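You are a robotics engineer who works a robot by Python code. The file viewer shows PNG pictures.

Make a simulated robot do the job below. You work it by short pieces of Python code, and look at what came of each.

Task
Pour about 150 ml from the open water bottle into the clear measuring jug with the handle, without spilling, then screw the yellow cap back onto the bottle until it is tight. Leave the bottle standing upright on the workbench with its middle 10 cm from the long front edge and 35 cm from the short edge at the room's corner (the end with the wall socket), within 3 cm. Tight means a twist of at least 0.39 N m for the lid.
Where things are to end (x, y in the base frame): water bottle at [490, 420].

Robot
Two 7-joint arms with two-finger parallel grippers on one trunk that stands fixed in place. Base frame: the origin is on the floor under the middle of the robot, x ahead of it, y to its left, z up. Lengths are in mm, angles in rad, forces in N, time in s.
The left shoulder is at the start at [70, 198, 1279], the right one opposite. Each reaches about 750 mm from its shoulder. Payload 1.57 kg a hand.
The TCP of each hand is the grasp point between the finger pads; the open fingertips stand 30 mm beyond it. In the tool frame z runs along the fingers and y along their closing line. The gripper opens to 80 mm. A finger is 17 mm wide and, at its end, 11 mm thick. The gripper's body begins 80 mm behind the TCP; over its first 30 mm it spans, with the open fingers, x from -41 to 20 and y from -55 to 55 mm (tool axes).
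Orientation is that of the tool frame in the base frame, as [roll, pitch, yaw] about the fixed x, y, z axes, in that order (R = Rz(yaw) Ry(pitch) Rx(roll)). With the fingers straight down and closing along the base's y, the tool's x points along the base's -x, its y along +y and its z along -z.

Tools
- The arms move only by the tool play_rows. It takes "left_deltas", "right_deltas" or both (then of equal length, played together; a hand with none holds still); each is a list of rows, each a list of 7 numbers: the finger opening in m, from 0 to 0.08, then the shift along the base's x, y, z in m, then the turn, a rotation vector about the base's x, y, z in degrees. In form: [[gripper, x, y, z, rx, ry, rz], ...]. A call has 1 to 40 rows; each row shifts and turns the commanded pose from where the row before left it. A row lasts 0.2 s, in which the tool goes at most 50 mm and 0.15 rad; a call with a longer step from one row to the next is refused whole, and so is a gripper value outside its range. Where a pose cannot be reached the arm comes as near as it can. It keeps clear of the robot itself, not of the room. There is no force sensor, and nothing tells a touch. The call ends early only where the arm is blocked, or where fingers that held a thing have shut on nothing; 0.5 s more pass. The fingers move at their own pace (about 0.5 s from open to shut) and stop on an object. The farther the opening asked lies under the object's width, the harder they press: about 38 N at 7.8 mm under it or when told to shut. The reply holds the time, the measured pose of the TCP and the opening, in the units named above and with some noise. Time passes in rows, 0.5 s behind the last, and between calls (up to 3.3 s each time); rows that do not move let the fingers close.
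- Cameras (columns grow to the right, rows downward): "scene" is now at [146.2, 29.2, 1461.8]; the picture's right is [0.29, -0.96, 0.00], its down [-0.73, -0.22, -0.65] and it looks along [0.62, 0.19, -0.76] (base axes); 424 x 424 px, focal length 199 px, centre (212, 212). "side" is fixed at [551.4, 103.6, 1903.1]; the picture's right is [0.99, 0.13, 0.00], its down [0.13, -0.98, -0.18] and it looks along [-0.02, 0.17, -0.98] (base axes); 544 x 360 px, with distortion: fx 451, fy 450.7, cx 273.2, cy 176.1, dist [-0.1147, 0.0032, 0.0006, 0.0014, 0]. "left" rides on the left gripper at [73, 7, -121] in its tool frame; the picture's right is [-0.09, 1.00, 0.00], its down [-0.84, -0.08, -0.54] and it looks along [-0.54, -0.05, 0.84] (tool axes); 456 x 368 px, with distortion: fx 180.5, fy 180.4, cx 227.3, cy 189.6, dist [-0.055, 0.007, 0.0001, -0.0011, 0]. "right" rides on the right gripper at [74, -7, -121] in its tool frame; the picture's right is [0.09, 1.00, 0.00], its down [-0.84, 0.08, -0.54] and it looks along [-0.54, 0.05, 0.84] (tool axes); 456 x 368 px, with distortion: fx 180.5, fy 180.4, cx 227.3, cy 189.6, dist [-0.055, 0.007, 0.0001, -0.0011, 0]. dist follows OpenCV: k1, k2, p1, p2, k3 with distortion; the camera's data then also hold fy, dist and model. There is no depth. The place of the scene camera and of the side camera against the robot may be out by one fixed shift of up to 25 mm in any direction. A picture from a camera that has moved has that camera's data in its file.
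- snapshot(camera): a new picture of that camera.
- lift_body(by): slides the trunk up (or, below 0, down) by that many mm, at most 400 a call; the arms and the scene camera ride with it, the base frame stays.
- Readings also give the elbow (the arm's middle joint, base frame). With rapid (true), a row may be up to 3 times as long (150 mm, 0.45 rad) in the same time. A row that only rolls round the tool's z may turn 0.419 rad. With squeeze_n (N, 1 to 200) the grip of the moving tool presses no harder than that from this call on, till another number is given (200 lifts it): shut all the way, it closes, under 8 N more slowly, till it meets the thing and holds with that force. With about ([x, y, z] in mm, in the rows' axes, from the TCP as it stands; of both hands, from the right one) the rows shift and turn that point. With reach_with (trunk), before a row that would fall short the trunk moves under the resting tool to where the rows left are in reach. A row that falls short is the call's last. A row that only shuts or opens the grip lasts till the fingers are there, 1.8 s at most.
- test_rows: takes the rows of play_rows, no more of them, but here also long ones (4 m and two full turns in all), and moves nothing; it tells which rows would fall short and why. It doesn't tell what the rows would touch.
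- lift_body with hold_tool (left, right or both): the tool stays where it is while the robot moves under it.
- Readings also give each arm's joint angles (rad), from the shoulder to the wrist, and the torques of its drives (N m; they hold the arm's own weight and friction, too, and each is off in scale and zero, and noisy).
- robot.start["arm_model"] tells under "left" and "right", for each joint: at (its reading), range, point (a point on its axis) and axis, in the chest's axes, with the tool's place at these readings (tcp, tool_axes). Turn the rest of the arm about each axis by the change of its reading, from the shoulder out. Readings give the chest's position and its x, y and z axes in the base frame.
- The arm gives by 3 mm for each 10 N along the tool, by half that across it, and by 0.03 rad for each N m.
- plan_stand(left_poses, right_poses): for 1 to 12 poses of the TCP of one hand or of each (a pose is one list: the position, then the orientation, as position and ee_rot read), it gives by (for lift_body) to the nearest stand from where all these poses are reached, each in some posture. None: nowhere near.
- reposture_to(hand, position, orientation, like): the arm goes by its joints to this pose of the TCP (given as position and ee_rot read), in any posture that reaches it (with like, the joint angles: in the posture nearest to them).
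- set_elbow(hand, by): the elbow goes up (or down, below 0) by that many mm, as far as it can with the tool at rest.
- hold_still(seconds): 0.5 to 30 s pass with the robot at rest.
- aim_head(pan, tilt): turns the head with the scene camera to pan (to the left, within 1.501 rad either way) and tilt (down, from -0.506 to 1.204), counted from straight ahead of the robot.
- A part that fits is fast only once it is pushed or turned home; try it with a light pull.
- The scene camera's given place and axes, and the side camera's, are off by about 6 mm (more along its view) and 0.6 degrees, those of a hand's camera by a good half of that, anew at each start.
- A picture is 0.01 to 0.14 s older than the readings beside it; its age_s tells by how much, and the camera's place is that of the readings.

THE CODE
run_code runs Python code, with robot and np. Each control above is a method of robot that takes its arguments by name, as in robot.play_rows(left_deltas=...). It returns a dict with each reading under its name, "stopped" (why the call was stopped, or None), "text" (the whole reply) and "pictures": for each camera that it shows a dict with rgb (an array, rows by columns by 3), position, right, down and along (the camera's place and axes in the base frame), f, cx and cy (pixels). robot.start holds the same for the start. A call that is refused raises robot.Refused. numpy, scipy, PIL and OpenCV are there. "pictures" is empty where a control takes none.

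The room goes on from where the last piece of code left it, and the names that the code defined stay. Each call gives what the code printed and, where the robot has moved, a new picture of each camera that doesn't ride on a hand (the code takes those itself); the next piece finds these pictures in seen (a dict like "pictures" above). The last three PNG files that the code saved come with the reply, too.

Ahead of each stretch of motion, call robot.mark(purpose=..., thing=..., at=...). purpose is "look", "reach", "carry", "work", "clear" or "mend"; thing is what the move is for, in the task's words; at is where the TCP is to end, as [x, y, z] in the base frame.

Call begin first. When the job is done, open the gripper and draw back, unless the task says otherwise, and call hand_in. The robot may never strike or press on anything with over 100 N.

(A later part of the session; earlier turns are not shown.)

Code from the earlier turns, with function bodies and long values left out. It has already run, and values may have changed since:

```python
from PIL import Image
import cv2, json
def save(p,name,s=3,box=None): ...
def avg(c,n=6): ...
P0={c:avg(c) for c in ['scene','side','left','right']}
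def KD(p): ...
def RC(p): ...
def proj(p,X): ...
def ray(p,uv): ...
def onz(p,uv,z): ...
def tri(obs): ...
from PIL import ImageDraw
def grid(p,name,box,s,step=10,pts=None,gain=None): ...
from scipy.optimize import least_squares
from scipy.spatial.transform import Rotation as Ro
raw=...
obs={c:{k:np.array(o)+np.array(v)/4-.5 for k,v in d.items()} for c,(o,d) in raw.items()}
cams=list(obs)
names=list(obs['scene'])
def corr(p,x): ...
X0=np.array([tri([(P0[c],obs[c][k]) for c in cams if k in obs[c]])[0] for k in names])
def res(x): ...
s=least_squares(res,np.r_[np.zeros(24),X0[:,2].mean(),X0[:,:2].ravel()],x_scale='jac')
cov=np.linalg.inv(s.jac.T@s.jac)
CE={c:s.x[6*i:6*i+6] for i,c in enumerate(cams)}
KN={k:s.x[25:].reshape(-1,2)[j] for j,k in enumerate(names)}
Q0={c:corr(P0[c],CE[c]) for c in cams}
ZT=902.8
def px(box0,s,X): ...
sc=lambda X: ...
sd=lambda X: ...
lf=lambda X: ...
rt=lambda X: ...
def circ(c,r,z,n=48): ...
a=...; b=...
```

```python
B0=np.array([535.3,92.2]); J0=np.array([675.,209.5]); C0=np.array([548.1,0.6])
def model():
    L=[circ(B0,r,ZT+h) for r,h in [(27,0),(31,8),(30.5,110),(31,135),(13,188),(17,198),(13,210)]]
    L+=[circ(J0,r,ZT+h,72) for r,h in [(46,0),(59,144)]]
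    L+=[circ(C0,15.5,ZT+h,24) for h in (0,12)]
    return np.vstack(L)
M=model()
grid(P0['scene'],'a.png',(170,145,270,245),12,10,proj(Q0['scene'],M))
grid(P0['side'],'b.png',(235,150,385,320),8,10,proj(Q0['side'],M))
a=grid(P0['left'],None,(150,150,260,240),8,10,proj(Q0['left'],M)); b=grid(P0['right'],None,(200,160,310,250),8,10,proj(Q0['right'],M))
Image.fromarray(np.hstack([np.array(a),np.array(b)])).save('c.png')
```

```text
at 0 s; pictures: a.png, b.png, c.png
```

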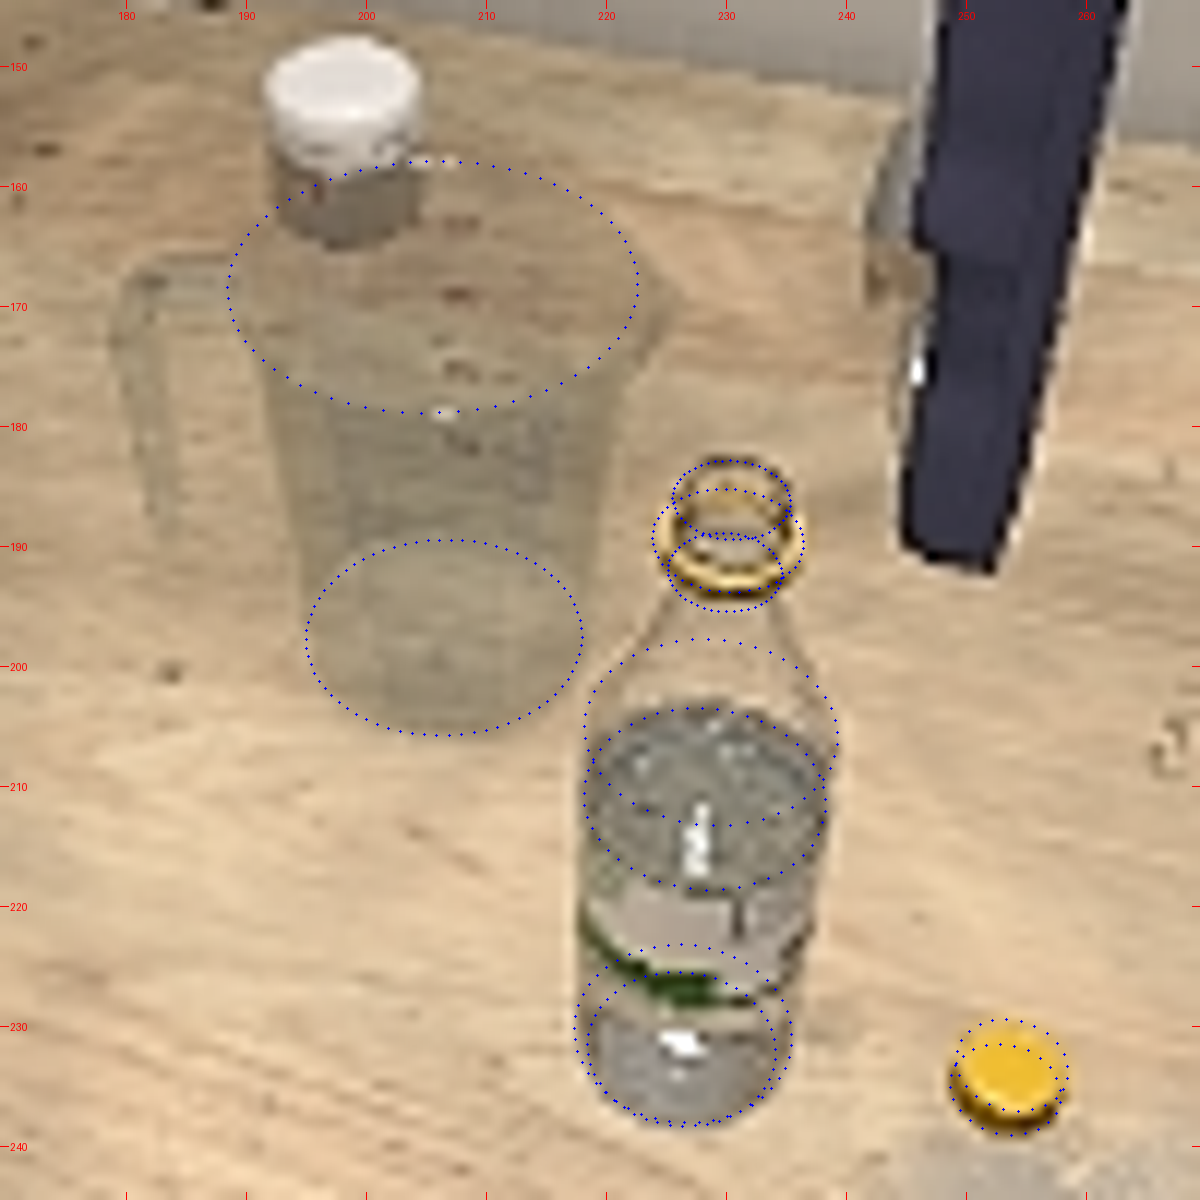

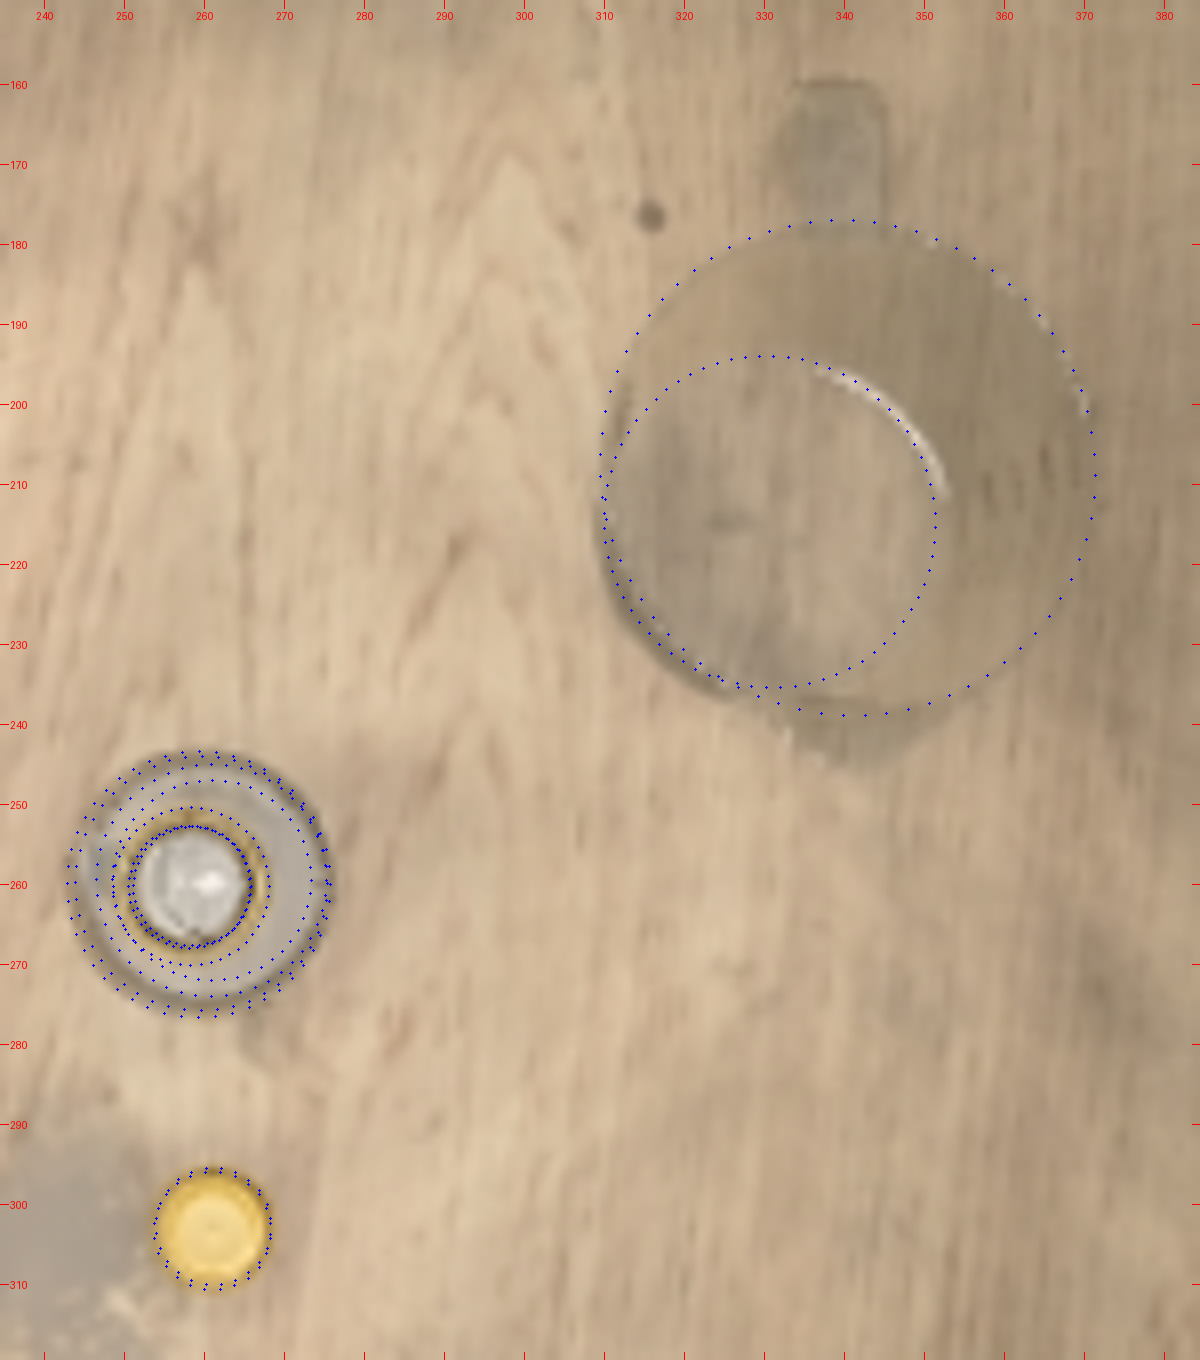

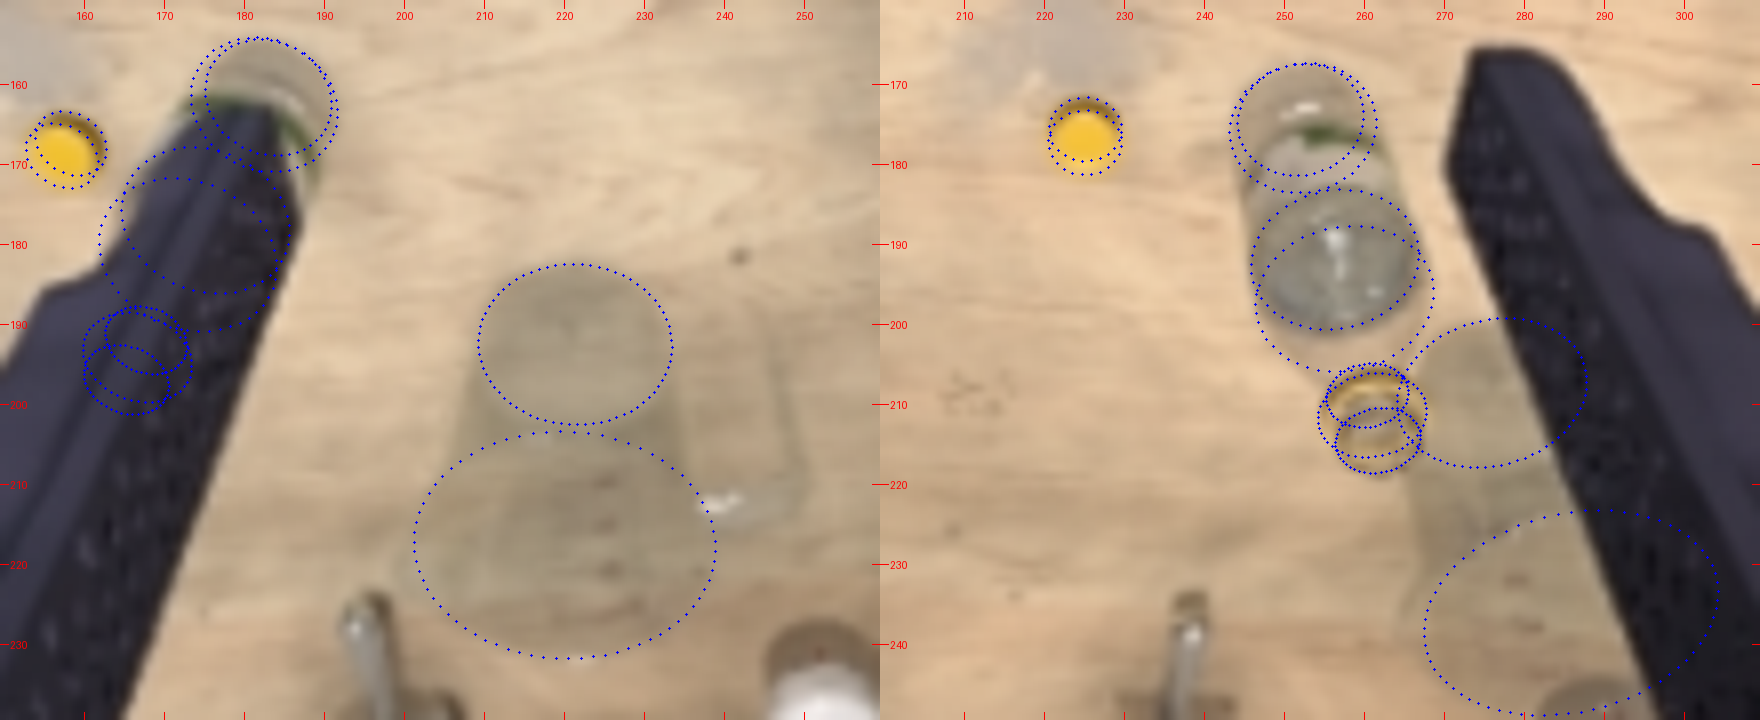

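```python
AM=robot.start['arm_model']
ST=robot.start
def fk(h,q,chest=None):
    m=AM[h]; R=np.eye(3); t=np.zeros(3); pts=[]
    for i in range(7):
        p=np.array(m['point'][i]); a=np.array(m['axis'][i]);a=a/np.linalg.norm(a)
        pts.append(R@p+t)
        Ri=Ro.from_rotvec(a*(q[i]-m['at'][i])).as_matrix(); t=R@(p-Ri@p)+t; R=R@Ri
    c=np.array(ST['chest position'] if chest is None else chest)
    return R@np.array(m['tcp'])+t+c, R@np.array(m['tool_axes']).T, np.array(pts)+c
def ik(h,p,R,q0,chest=None,w=0.5):
    rg=np.array(AM[h]['range'])
    def f(q):
        P,Q,_=fk(h,q,chest); return np.r_[P-p,300*Ro.from_matrix(Q@R.T).as_rotvec(),w*(q-q0)]
    s=least_squares(f,np.clip(q0,rg[:,0]+1e-3,rg[:,1]-1e-3),bounds=(rg[:,0],rg[:,1])); return s.x,np.linalg.norm(s.fun[:6])
def side_R(psi,roll=0,up=1):
    a=np.radians(psi); z=np.array([np.cos(a),np.sin(a),0]); x=np.array([0,0,1.*up]); R=np.c_[x,np.cross(z,x),z]
    return R@Ro.from_euler('z',roll,degrees=True).as_matrix()
def down_R(yaw): return Ro.from_euler('z',yaw,degrees=True).as_matrix()@np.diag([-1.,1,-1])
def pose(r,h): return np.array(r[h+'_position'],float),Ro.from_euler('xyz',r[h+'_ee_rot']).as_matrix()
def interp(a,b,s): return a[0]+(np.array(b[0])-a[0])*s, Ro.from_rotvec(Ro.from_matrix(b[1]@a[1].T).as_rotvec()*s).as_matrix()@a[1]
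def follow(h,way,q,chest,n=10):
    for a,b in zip(way[:-1],way[1:]):
        em=0
        for s in np.linspace(0,1,n+1)[1:]:
            p,R=interp(a,b,s); q,e=ik(h,p,R,q,chest); em=max(em,e)
        print(np.round(b[0]),np.round(q,2),round(em,1),'elbow',np.round(fk(h,q,chest)[2][3]))
    return q
def rows(way,g):
    out=[]
    for i,(a,b) in enumerate(zip(way[:-1],way[1:])):
        gi=g[i] if hasattr(g,'__len__') else g
        out.append([float(gi)]+[float(v) for v in (np.array(b[0])-a[0])/1000]+[float(v) for v in Ro.from_matrix(b[1]@a[1].T).as_rotvec(degrees=True)])
    return out
A=np.array
for psi in (-50,-30):
  print('psi',psi)
  Rg=side_R(psi); g=A([*B0,995.]); pre=g-110*Rg[:,2]+[0,0,20]
  m=-Rg[:,1]
  way=[pose(ST,'left'),(pre,Rg),(g,Rg),(A([*J0,1090])-140*m,side_R(psi,-86)),(A([470,40,995.]),Rg),(A([490,420,995.]),side_R(0))]
  follow('left',way,A(ST['left_joint angles']),None)
  print(robot.test_rows(left_deltas=rows(way,0.08))['text'])
```

```text
psi -50
[ 465.  176. 1015.] [-0.23  0.93 -0.08  1.83  2.63 -0.63  1.35] 0.0 elbow [  63.  397. 1126.]
[535.  92. 995.] [ 0.21  0.7  -0.47  1.63  2.39 -0.49  1.45] 0.0 elbow [ 136.  348. 1089.]
[ 568.  120. 1090.] [ 0.68  1.02 -0.87  1.67  2.86 -0.38  2.91] 0.0 elbow [ 178.  400. 1175.]
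[470.  40. 995.] [ 0.    0.72 -0.5   1.93  2.29 -0.27  1.47] 0.0 elbow [  96.  352. 1082.]
[490. 420. 995.] [-0.44  0.59  0.42  1.75  2.44 -0.24  1.39] 0.0 elbow [   8.  346. 1086.]
left hand would fall short: row 1, 2, 3, 4, 5 (row 1: joint 1, 5 at its end (1 is at the shoulder); short by 98.0 mm and 0.681 rad; another posture of the arm reaches the last pose; with reach_with the robot looks for a place from which the rows are in reach)
psi -30
[ 440.  147. 1015.] [-0.57  0.6  -0.02  2.26  1.89 -0.15  1.74] 0.0 elbow [ -17.  338. 1089.]
[535.  92. 995.] [ 0.07  0.68 -0.55  1.89  2.05  0.1   1.7 ] 0.0 elbow [ 109.  344. 1078.]
[ 605.   88. 1090.] [ 0.65  0.84 -0.86  1.76  2.86  0.17  2.79] 0.0 elbow [ 196.  371. 1146.]
[470.  40. 995.] [ 0.33  0.88 -1.12  2.09  2.01  0.6   1.83] 0.0 elbow [ 140.  374. 1113.]
[490. 420. 995.] [ 0.16  1.44 -1.01  1.82  1.81  0.88  2.67] 0.0 elbow [  94.  443. 1226.]
every row is in reach
at 0 s; pictures: scene, side
```

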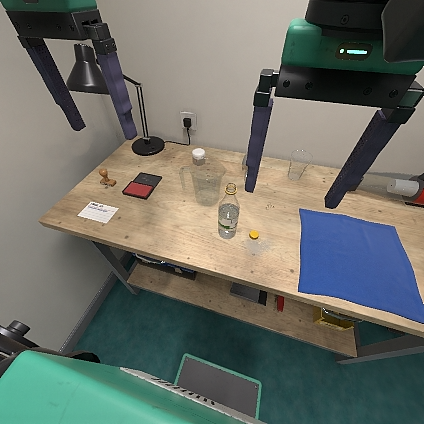

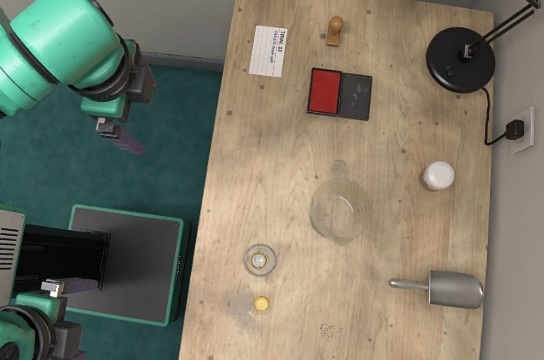

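```python
for psi in (-30,-35,-40,-45):
  Rg=side_R(psi); g=A([*B0,1014.]); pre=g-110*Rg[:,2]+[0,0,10]
  for pp in (-50,):
    m=-side_R(pp)[:,1]
    way=[pose(ST,'left'),(pre,Rg),(g,Rg),(A([*J0,1050])-135*m,side_R(pp,-50)),(A([*J0,1080])-122*m,side_R(pp,-86)),(A([*J0,1090])-122*m,side_R(pp,-95)),(A([*J0,1100])-122*m,side_R(pp,-105)),(A([*J0,1110])-122*m,side_R(pp,-120))]
    r=robot.test_rows(left_deltas=rows(way,0.08)); print(psi,pp,r['text'])
print({k:v for k,v in r.items() if k!='pictures'})
for yaw in (0,45,90,135,170):
    way=[pose(ST,'right'),(A([540,0,1000.]),down_R(yaw)),(A([548,0,933.]),down_R(yaw)),(A([530,0,1150.]),down_R(yaw)),(A([460,70,1150.]),down_R(yaw))]
    print(yaw,robot.test_rows(right_deltas=rows(way,0.05))['text'])
    follow('right',way,A(ST['right_joint angles']),None)
```

```text
-30 -50 left hand would fall short: row 5, 6, 7 (row 5: joint 5, 7 at its end (1 is at the shoulder); short by 5.0 mm and 0.052 rad; another posture of the arm reaches the last pose; with reach_with the robot looks for a place from which the rows are in reach)
-35 -50 left hand would fall short: row 5, 6, 7 (row 5: joint 5, 7 at its end (1 is at the shoulder); short by 5.0 mm and 0.052 rad; another posture of the arm reaches the last pose; with reach_with the robot looks for a place from which the rows are in reach)
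-40 -50 left hand would fall short: row 5, 6, 7 (row 5: joint 5, 7 at its end (1 is at the shoulder); short by 5.0 mm and 0.052 rad; another posture of the arm reaches the last pose; with reach_with the robot looks for a place from which the rows are in reach)
-45 -50 left hand would fall short: row 5, 6, 7 (row 5: joint 5, 7 at its end (1 is at the shoulder); short by 5.0 mm and 0.052 rad; another posture of the arm reaches the last pose; with reach_with the robot looks for a place from which the rows are in reach)
{'stopped': None, 'text': 'left hand would fall short: row 5, 6, 7 (row 5: joint 5, 7 at its end (1 is at the shoulder); short by 5.0 mm and 0.052 rad; another posture of the arm reaches the last pose; with reach_with the robot looks for a place from which the rows are in reach)', 'left hand would fall short': 'row 5, 6, 7 (row 5: joint 5, 7 at its end (1 is at the shoulder); short by 5.0 mm and 0.052 rad; another posture of the arm reaches the last pose; with reach_with the robot looks for a place from which the rows are in reach)'}
0 every row is in reach
[ 540.    0. 1000.] [ 1.66  0.05 -1.98  1.11  1.84 -1.26  1.  ] 0.0 elbow [ 321. -185. 1291.]
[548.   0. 933.] [ 1.48 -0.07 -2.01  0.85  1.8  -1.19  0.9 ] 0.0 elbow [ 316. -156. 1244.]
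[ 530.    0. 1150.] [ 1.93  0.1  -1.83  1.17  1.99 -1.53  1.01] 0.0 elbow [ 308. -197. 1362.]
[ 460.   70. 1150.] [ 2.    0.03 -1.79  1.39  2.03 -1.47  1.29] 0.0 elbow [ 301. -180. 1378.]
45 every row is in reach
[ 540.    0. 1000.] [ 1.62  0.07 -1.91  1.11  1.77 -1.3   0.23] 0.0 elbow [ 322. -189. 1282.]
[548.   0. 933.] [ 1.45 -0.05 -1.95  0.86  1.73 -1.21  0.12] 0.0 elbow [ 316. -159. 1239.]
[ 530.    0. 1150.] [ 1.89  0.12 -1.75  1.17  1.92 -1.56  0.24] 0.0 elbow [ 311. -201. 1352.]
[ 460.   70. 1150.] [ 1.94  0.05 -1.72  1.4   1.96 -1.51  0.52] 0.0 elbow [ 306. -184. 1366.]
90 every row is in reach
[ 540.    0. 1000.] [ 1.58  0.08 -1.85  1.12  1.71 -1.33 -0.55] 0.0 elbow [ 322. -192. 1275.]
[548.   0. 933.] [ 1.42 -0.04 -1.89  0.86  1.67 -1.24 -0.66] 0.0 elbow [ 315. -161. 1234.]
[ 530.    0. 1150.] [ 1.85  0.13 -1.7   1.18  1.86 -1.6  -0.53] 0.0 elbow [ 313. -203. 1345.]
[ 460.   70. 1150.] [ 1.89  0.06 -1.67  1.4   1.9  -1.55 -0.25] 0.0 elbow [ 310. -186. 1356.]
135 every row is in reach
[ 540.    0. 1000.] [ 1.55  0.09 -1.8   1.12  1.66 -1.36 -1.33] 0.0 elbow [ 322. -194. 1269.]
[548.   0. 933.] [ 1.4  -0.04 -1.85  0.86  1.62 -1.26 -1.44] 0.0 elbow [ 315. -163. 1230.]
[ 530.    0. 1150.] [ 1.82  0.13 -1.65  1.18  1.81 -1.62 -1.31] 0.0 elbow [ 315. -204. 1338.]
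[ 460.   70. 1150.] [ 1.85  0.07 -1.62  1.41  1.85 -1.59 -1.02] 0.0 elbow [ 312. -188. 1347.]
170 every row is in reach
[ 540.    0. 1000.] [ 1.53  0.09 -1.77  1.12  1.63 -1.37 -1.94] 0.0 elbow [ 322. -195. 1264.]
[548.   0. 933.] [ 1.39 -0.03 -1.82  0.86  1.59 -1.27 -2.05] 0.0 elbow [ 314. -164. 1227.]
[ 530.    0. 1150.] [ 1.79  0.13 -1.62  1.18  1.78 -1.64 -1.91] 0.0 elbow [ 316. -205. 1334.]
[ 460.   70. 1150.] [ 1.83  0.07 -1.59  1.41  1.82 -1.61 -1.62] 0.0 elbow [ 314. -188. 1342.]
at 0 s; pictures: scene, side
```

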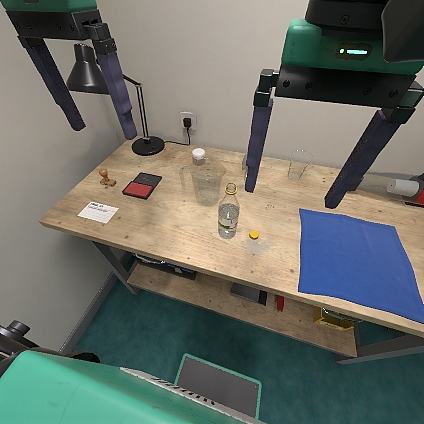

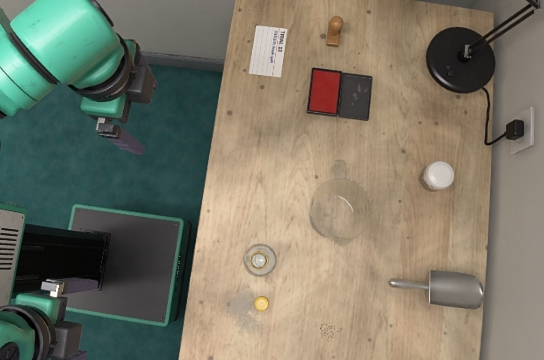

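```python
for pp in (20,30,40):
    Rg=side_R(-30); g=A([*B0,1014.]); pre=g-110*Rg[:,2]+[0,0,5]
    m=side_R(pp)[:,1]
    way=[pose(ST,'left'),(pre,Rg),(g,Rg),(A([520,220,1045.]),side_R(0)),(A([*J0,1050])-140*m,side_R(pp,30)),(A([*J0,1060])-120*m,side_R(pp,70)),(A([*J0,1080])-122*m,side_R(pp,86)),(A([*J0,1100])-122*m,side_R(pp,105)),(A([*J0,1050])-140*m,side_R(pp,30)),(A([460,120,1014.]),side_R(-30)),(A([490,420,1014.]),side_R(10))]
    print(pp,m,robot.test_rows(left_deltas=rows(way,0.08))['text'])
    follow('left',way,A(ST['left_joint angles']),None)
# volume model
def vol(prof,th,d):
    # th tilt from upright; water where h*cos(th) - s*sin(th) < d ; s = radial towards low side
    h=np.linspace(prof[0][0],prof[-1][0],600); r=np.interp(h,*zip(*prof)); t=np.radians(max(th,1e-3))
    s0=np.clip((h*np.cos(t)-d)/np.sin(t)/r,-1,1); a=r*r*(np.arccos(s0)-s0*np.sqrt(1-s0*s0))
    return np.sum((a[1:]+a[:-1])/2*np.diff(h))/1000
def keep(prof,th,head=0):
    t=np.radians(th); return vol(prof,th,prof[-1][0]*np.cos(t)-prof[-1][1]*np.sin(t)+head)
prof=[(2,26),(8,30.3),(135,30.3),(150,27),(188,11),(210,11)]
print(vol(prof,0,110),vol(prof,0,209))
for th in range(66,92,2): print(th,round(keep(prof,th)),end='; ')
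print('lamp',tri([(Q0['scene'],A([87,75.])),(Q0['left'],A([400,280.]))]))
```

```text
20 [ 0.34202014 -0.93969262  0.        ] every row is in reach
[ 440.  147. 1019.] [-0.57  0.63 -0.03  2.28  1.87 -0.12  1.77] 0.0 elbow [ -15.  344. 1093.]
[ 535.   92. 1014.] [ 0.15  0.78 -0.62  1.94  2.21  0.17  1.64] 0.0 elbow [ 121.  362. 1096.]
[ 520.  220. 1045.] [-0.08  0.95 -0.43  2.18  2.35  0.72  1.57] 0.0 elbow [  84.  394. 1123.]
[ 627.  341. 1050.] [ 0.38  0.81 -0.55  1.65  2.47  0.78  1.02] 0.0 elbow [ 161.  370. 1119.]
[ 634.  322. 1060.] [ 0.54  0.86 -0.75  1.66  2.53  0.88  0.37] 0.0 elbow [ 180.  374. 1137.]
[ 633.  324. 1080.] [ 0.61  0.92 -0.8   1.7   2.61  0.91  0.08] 0.0 elbow [ 182.  384. 1153.]
[ 633.  324. 1100.] [ 0.7   0.97 -0.87  1.74  2.69  0.95 -0.26] 0.0 elbow [ 186.  392. 1169.]
[ 627.  341. 1050.] [ 0.38  0.81 -0.54  1.65  2.47  0.77  1.01] 0.0 elbow [ 160.  369. 1118.]
[ 460.  120. 1014.] [-0.35  0.8  -0.3   2.22  1.92  0.12  1.8 ] 0.0 elbow [  35.  372. 1101.]
[ 490.  420. 1014.] [-0.55  0.8   0.22  1.96  2.02  0.33  1.93] 0.0 elbow [   5.  381. 1120.]
30 [ 0.5       -0.8660254  0.       ] every row is in reach
[ 440.  147. 1019.] [-0.57  0.63 -0.03  2.28  1.87 -0.12  1.77] 0.0 elbow [ -15.  344. 1093.]
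[ 535.   92. 1014.] [ 0.15  0.78 -0.62  1.94  2.21  0.17  1.64] 0.0 elbow [ 121.  362. 1096.]
[ 520.  220. 1045.] [-0.08  0.95 -0.43  2.18  2.35  0.72  1.57] 0.0 elbow [  84.  394. 1123.]
[ 605.  331. 1050.] [ 0.35  0.72 -0.54  1.73  2.41  1.03  0.94] 0.0 elbow [ 160.  352. 1102.]
[ 615.  313. 1060.] [ 0.5   0.75 -0.71  1.7   2.47  1.12  0.28] 0.0 elbow [ 183.  355. 1118.]
[ 614.  315. 1080.] [ 0.56  0.81 -0.75  1.75  2.55  1.16 -0.01] 0.0 elbow [ 187.  366. 1132.]
[ 614.  315. 1100.] [ 0.63  0.86 -0.81  1.79  2.63  1.2  -0.35] 0.0 elbow [ 192.  374. 1147.]
[ 605.  331. 1050.] [ 0.34  0.72 -0.53  1.73  2.41  1.03  0.94] 0.0 elbow [ 160.  351. 1101.]
[ 460.  120. 1014.] [-0.29  0.89 -0.41  2.22  1.83  0.22  1.93] 0.0 elbow [  48.  385. 1113.]
[ 490.  420. 1014.] [-0.58  0.99  0.11  1.97  2.    0.52  2.1 ] 0.0 elbow [  21.  409. 1152.]
40 [ 0.64278761 -0.76604444  0.        ] every row is in reach
[ 440.  147. 1019.] [-0.57  0.63 -0.03  2.28  1.87 -0.12  1.77] 0.0 elbow [ -15.  344. 1093.]
[ 535.   92. 1014.] [ 0.15  0.78 -0.62  1.94  2.21  0.17  1.64] 0.0 elbow [ 121.  362. 1096.]
[ 520.  220. 1045.] [-0.08  0.95 -0.43  2.18  2.35  0.72  1.57] 0.0 elbow [  84.  394. 1123.]
[ 585.  317. 1050.] [ 0.35  0.59 -0.55  1.74  2.3   1.26  0.89] 0.0 elbow [ 167.  325. 1085.]
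[ 598.  301. 1060.] [ 0.49  0.61 -0.7   1.69  2.37  1.34  0.22] 0.0 elbow [ 191.  327. 1100.]
[ 597.  303. 1080.] [ 0.54  0.67 -0.73  1.75  2.45  1.38 -0.08] 0.0 elbow [ 196.  338. 1112.]
[ 597.  303. 1100.] [ 0.61  0.72 -0.78  1.79  2.52  1.43 -0.43] 0.0 elbow [ 203.  347. 1126.]
[ 585.  317. 1050.] [ 0.35  0.59 -0.55  1.74  2.3   1.26  0.89] 0.0 elbow [ 167.  325. 1084.]
[ 460.  120. 1014.] [-0.25  0.94 -0.47  2.22  1.81  0.28  1.97] 0.0 elbow [  56.  392. 1120.]
[ 490.  420. 1014.] [-0.57  1.12  0.03  1.96  2.01  0.63  2.19] 0.0 elbow [  35.  423. 1173.]
309.64091851404595 473.6657078713714
66 450; 68 443; 70 435; 72 424; 74 410; 76 392; 78 367; 80 334; 82 294; 84 251; 86 208; 88 164; 90 122; lamp (array([ 695.31232203,  595.39738264, 1279.19213419]), [array([-3.1,  2.8]), array([-3.,  5.])])
at 0 s; pictures: scene, side
```

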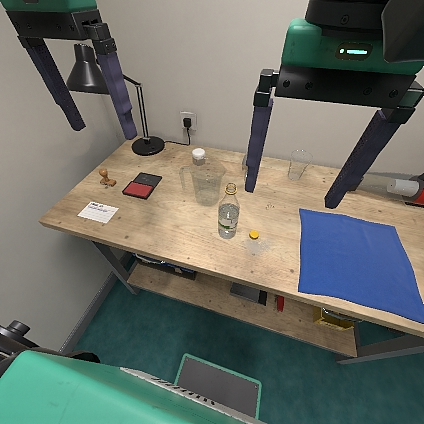

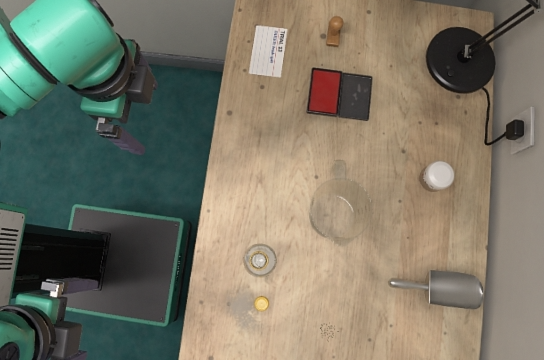

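```python
from scipy.interpolate import PchipInterpolator
from scipy.spatial.transform import RotationSpline, Slerp
CMD={h:pose(ST,h) for h in ('left','right')}
GR={'left':0.08,'right':0.08}
def ease(n,a=0.25):
    t=np.linspace(0,1,2001); v=np.minimum(1,np.minimum(t,1-t)/max(a,1e-6)); v=np.sin(v*np.pi/2)**1.0+1e-6
    s=np.cumsum(v); s=(s-s[0])/(s[-1]-s[0]); return np.interp(np.arange(1,n+1)/n,t,s)
def path(h,wps,n,a=0.25,knots=None):
    W=[CMD[h]]+list(wps)
    if knots is None:
        d=[max(np.linalg.norm(A(y[0])-x[0])/50,Ro.from_matrix(y[1]@x[1].T).magnitude()/0.15,1e-3) for x,y in zip(W[:-1],W[1:])]
        knots=np.r_[0,np.cumsum(d)]/sum(d)
    knots=A(knots,float);knots[-1]=1
    P=PchipInterpolator(knots,A([w[0] for w in W],float)); S=Slerp(knots,Ro.from_matrix([w[1] for w in W]))
    return [(P(s),S(min(s,1)).as_matrix()) for s in ease(n,a)]
LOG=[]
def play(left=None,right=None,gl=None,gr=None,quiet=False,**kw):
    args={}
    for h,pp,g in (('left',left,gl),('right',right,gr)):
        if pp is None: continue
        if g is None: g=GR[h]
        args[h+'_deltas']=rows([CMD[h]]+pp,g)
    r=robot.play_rows(**args,**kw)
    for h,pp,g in (('left',left,gl),('right',right,gr)):
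        if pp is None: continue
        CMD[h]=pp[-1]; GR[h]=args[h+'_deltas'][-1][0]
        p,R=pose(r,h)
        if not quiet: print(h,'t',r['t'],'pos',p,'err',np.round(p-CMD[h][0],1),np.round(Ro.from_matrix(R@CMD[h][1].T).as_rotvec(degrees=True),2),'w',r[h+'_width'],'\n  q',r[h+'_joint angles'],'tq',r[h+'_joint torques'])
    if r['stopped']: print('STOPPED',r['stopped'],r['text'])
    LOG.append(r); return r
Rg=side_R(-30); g=A([*B0,1014.]); pre=g-105*Rg[:,2]+[0,0,3]
pp=path('left',[(pre,Rg)],22)
rr=A(rows([CMD['left']]+pp,0.08)); print(np.linalg.norm(rr[:,1:4],axis=1).max(),np.radians(np.linalg.norm(rr[:,4:],axis=1).max()))
t=robot.test_rows(left_deltas=rr.tolist())['text'];print(t)
if 'every row' in t:
    robot.mark(purpose='reach',thing='water bottle',at=[float(v) for v in g])
    r=play(left=pp); print(r['text'])
    P1={'left':avg('left')}
    Q=corr(P1['left'],CE['left'])
    grid(P1['left'],'a.png',(0,0,456,368),3,20,proj(Q,M))
```

```text
0.020112765555201723 0.15398488101344385
every row is in reach
Traceback (most recent call last):
  File "code9", line 38, in <module>
    r=play(left=pp); print(r['text'])
  File "code9", line 24, in play
    r=robot.play_rows(**args,**kw)
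Refused: row 6 steps farther than a row can; nothing moved
at 0 s; pictures: scene, side
```

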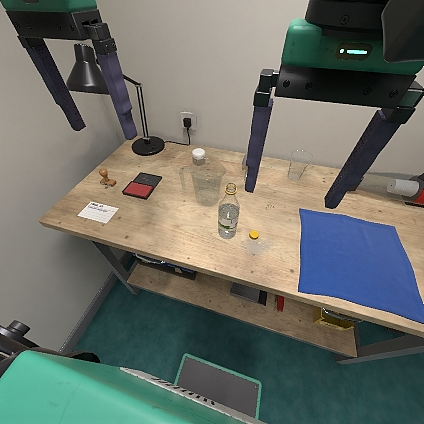

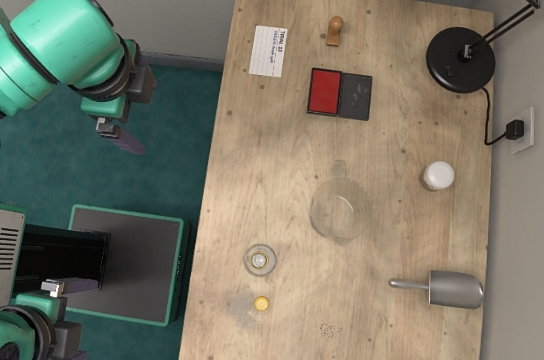

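```python
pp=path('left',[(pre,Rg)],24)
robot.mark(purpose='reach',thing='water bottle',at=[float(v) for v in g])
r=play(left=pp); print(r['text'])
P1={'left':avg('left')}
Q=corr(P1['left'],CE['left'])
grid(P1['left'],'a.png',(0,0,456,368),3,20,proj(Q,M))
```

```text
left t 5.9 pos [ 442.1  141.6 1019.3] err [-2.3 -3.1  2.3] [ 0.01 -0.27 -0.22] w 80.1 
  q [-0.56, 0.513, -0.044, 2.285, 1.618, -0.178, 1.93] tq [1.62, 2.4, 3.06, 6.01, -0.11, 0.29, 0.03]
t: 5.9
left_position: [442.1, 141.6, 1019.3]
left_ee_rot: [-0.544, -1.566, -3.125]
left_width: 80.1
left_joint angles: [-0.56, 0.513, -0.044, 2.285, 1.618, -0.178, 1.93]
left_joint torques: [1.62, 2.4, 3.06, 6.01, -0.11, 0.29, 0.03]
left_elbow: [-21.2, 320.0, 1077.2]
right_position: [330.3, -13.6, 1332.3]
right_ee_rot: [3.141, -0.001, -3.141]
right_width: 80.1
right_joint angles: [2.435, 0.431, -1.51, 1.765, 2.442, -1.789, 1.461]
right_joint torques: [8.41, 1.85, 4.87, -4.12, -0.65, -0.08, 0.05]
right_elbow: [223.4, -279.4, 1462.0]
left joints allow a turn about the tool's z of: [6.283, -1.92]
trunk travel left (down, up): [-852.0, 88.0]
chest position: [1.6, 0.3, 1277.8]
chest axes: [[1.0, 0.0, -0.0014], [0.0, 1.0, -0.0005], [0.0014, 0.0005, 1.0]]
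head pan, tilt: [0.291, 0.864]
at 6 s; pictures: scene, side, a.png
```

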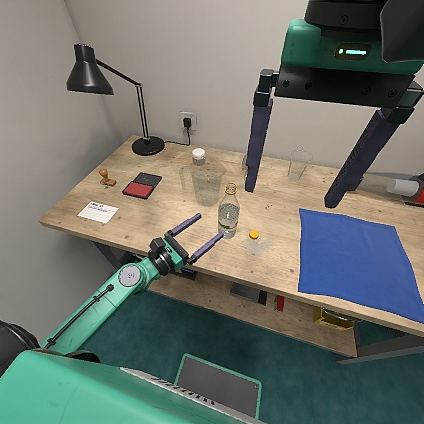

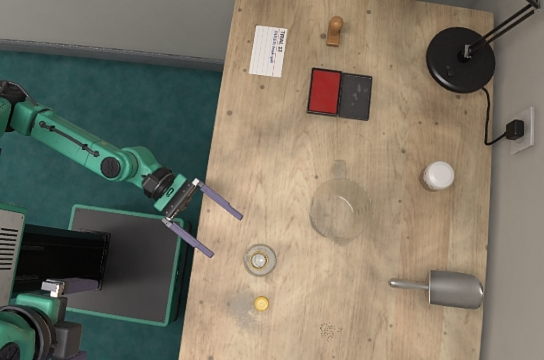

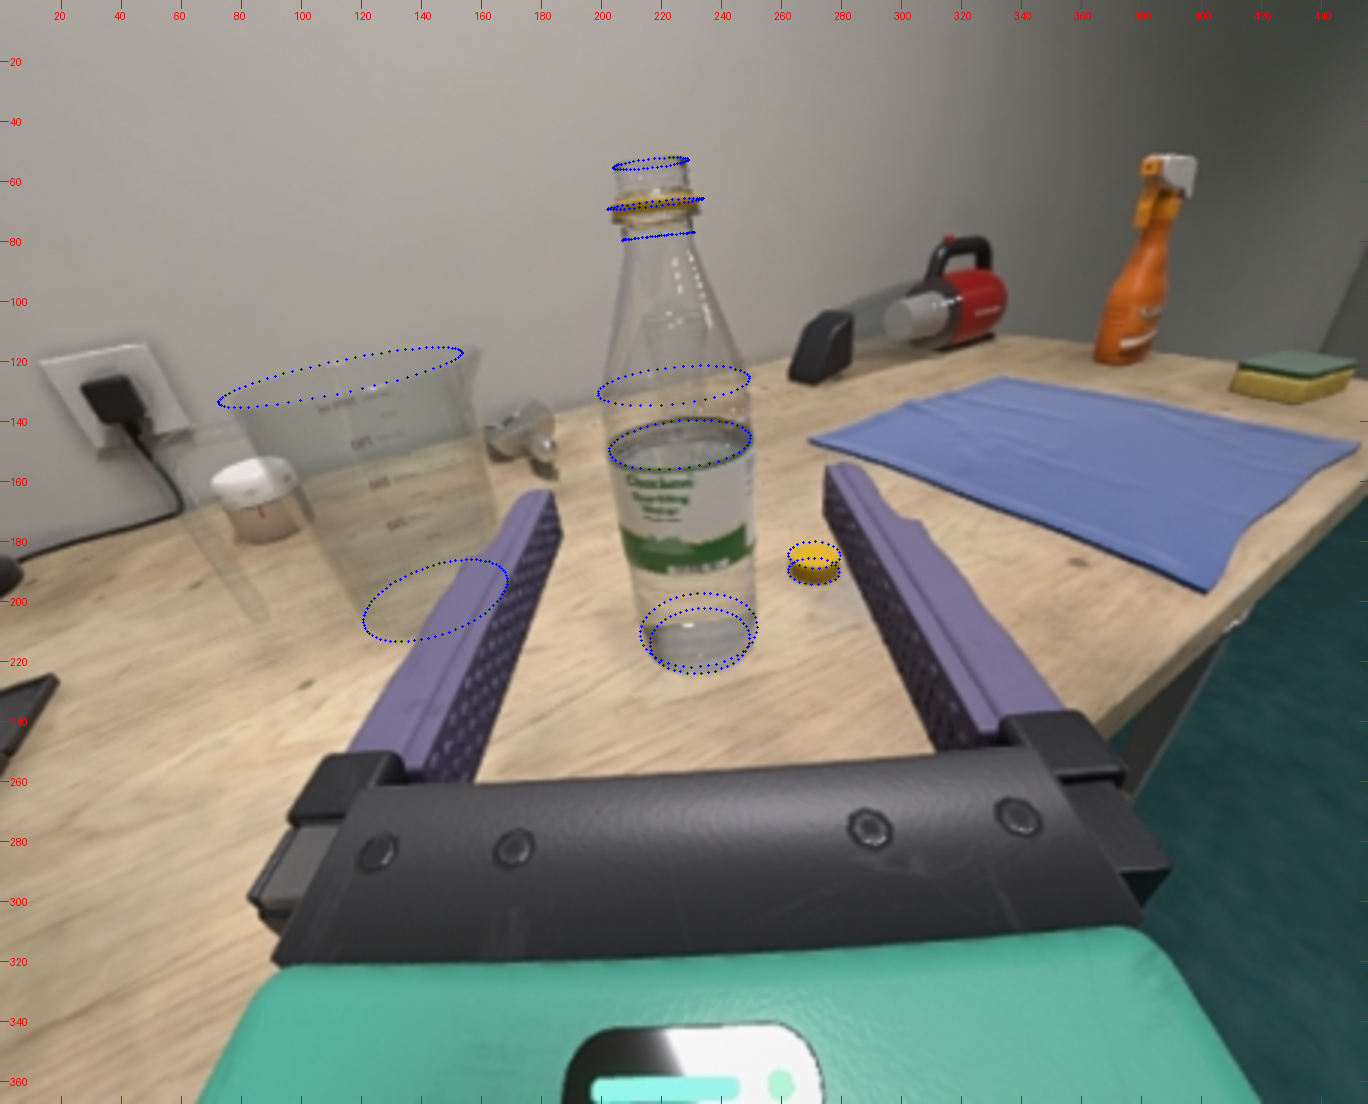

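```python
P1={'left':avg('left',12),'scene':avg('scene'),'side':avg('side')}
r=robot.snapshot(camera='left'); print(r['text'])
grid(P1['left'],'a.png',(180,45,290,230),8,10)
grid(P1['left'],'b.png',(50,105,190,235),10,10)
grid(P1['left'],'c.png',(255,110,456,230),8,10)
```

```text
taken
at 6 s; pictures: a.png, b.png, c.png
```

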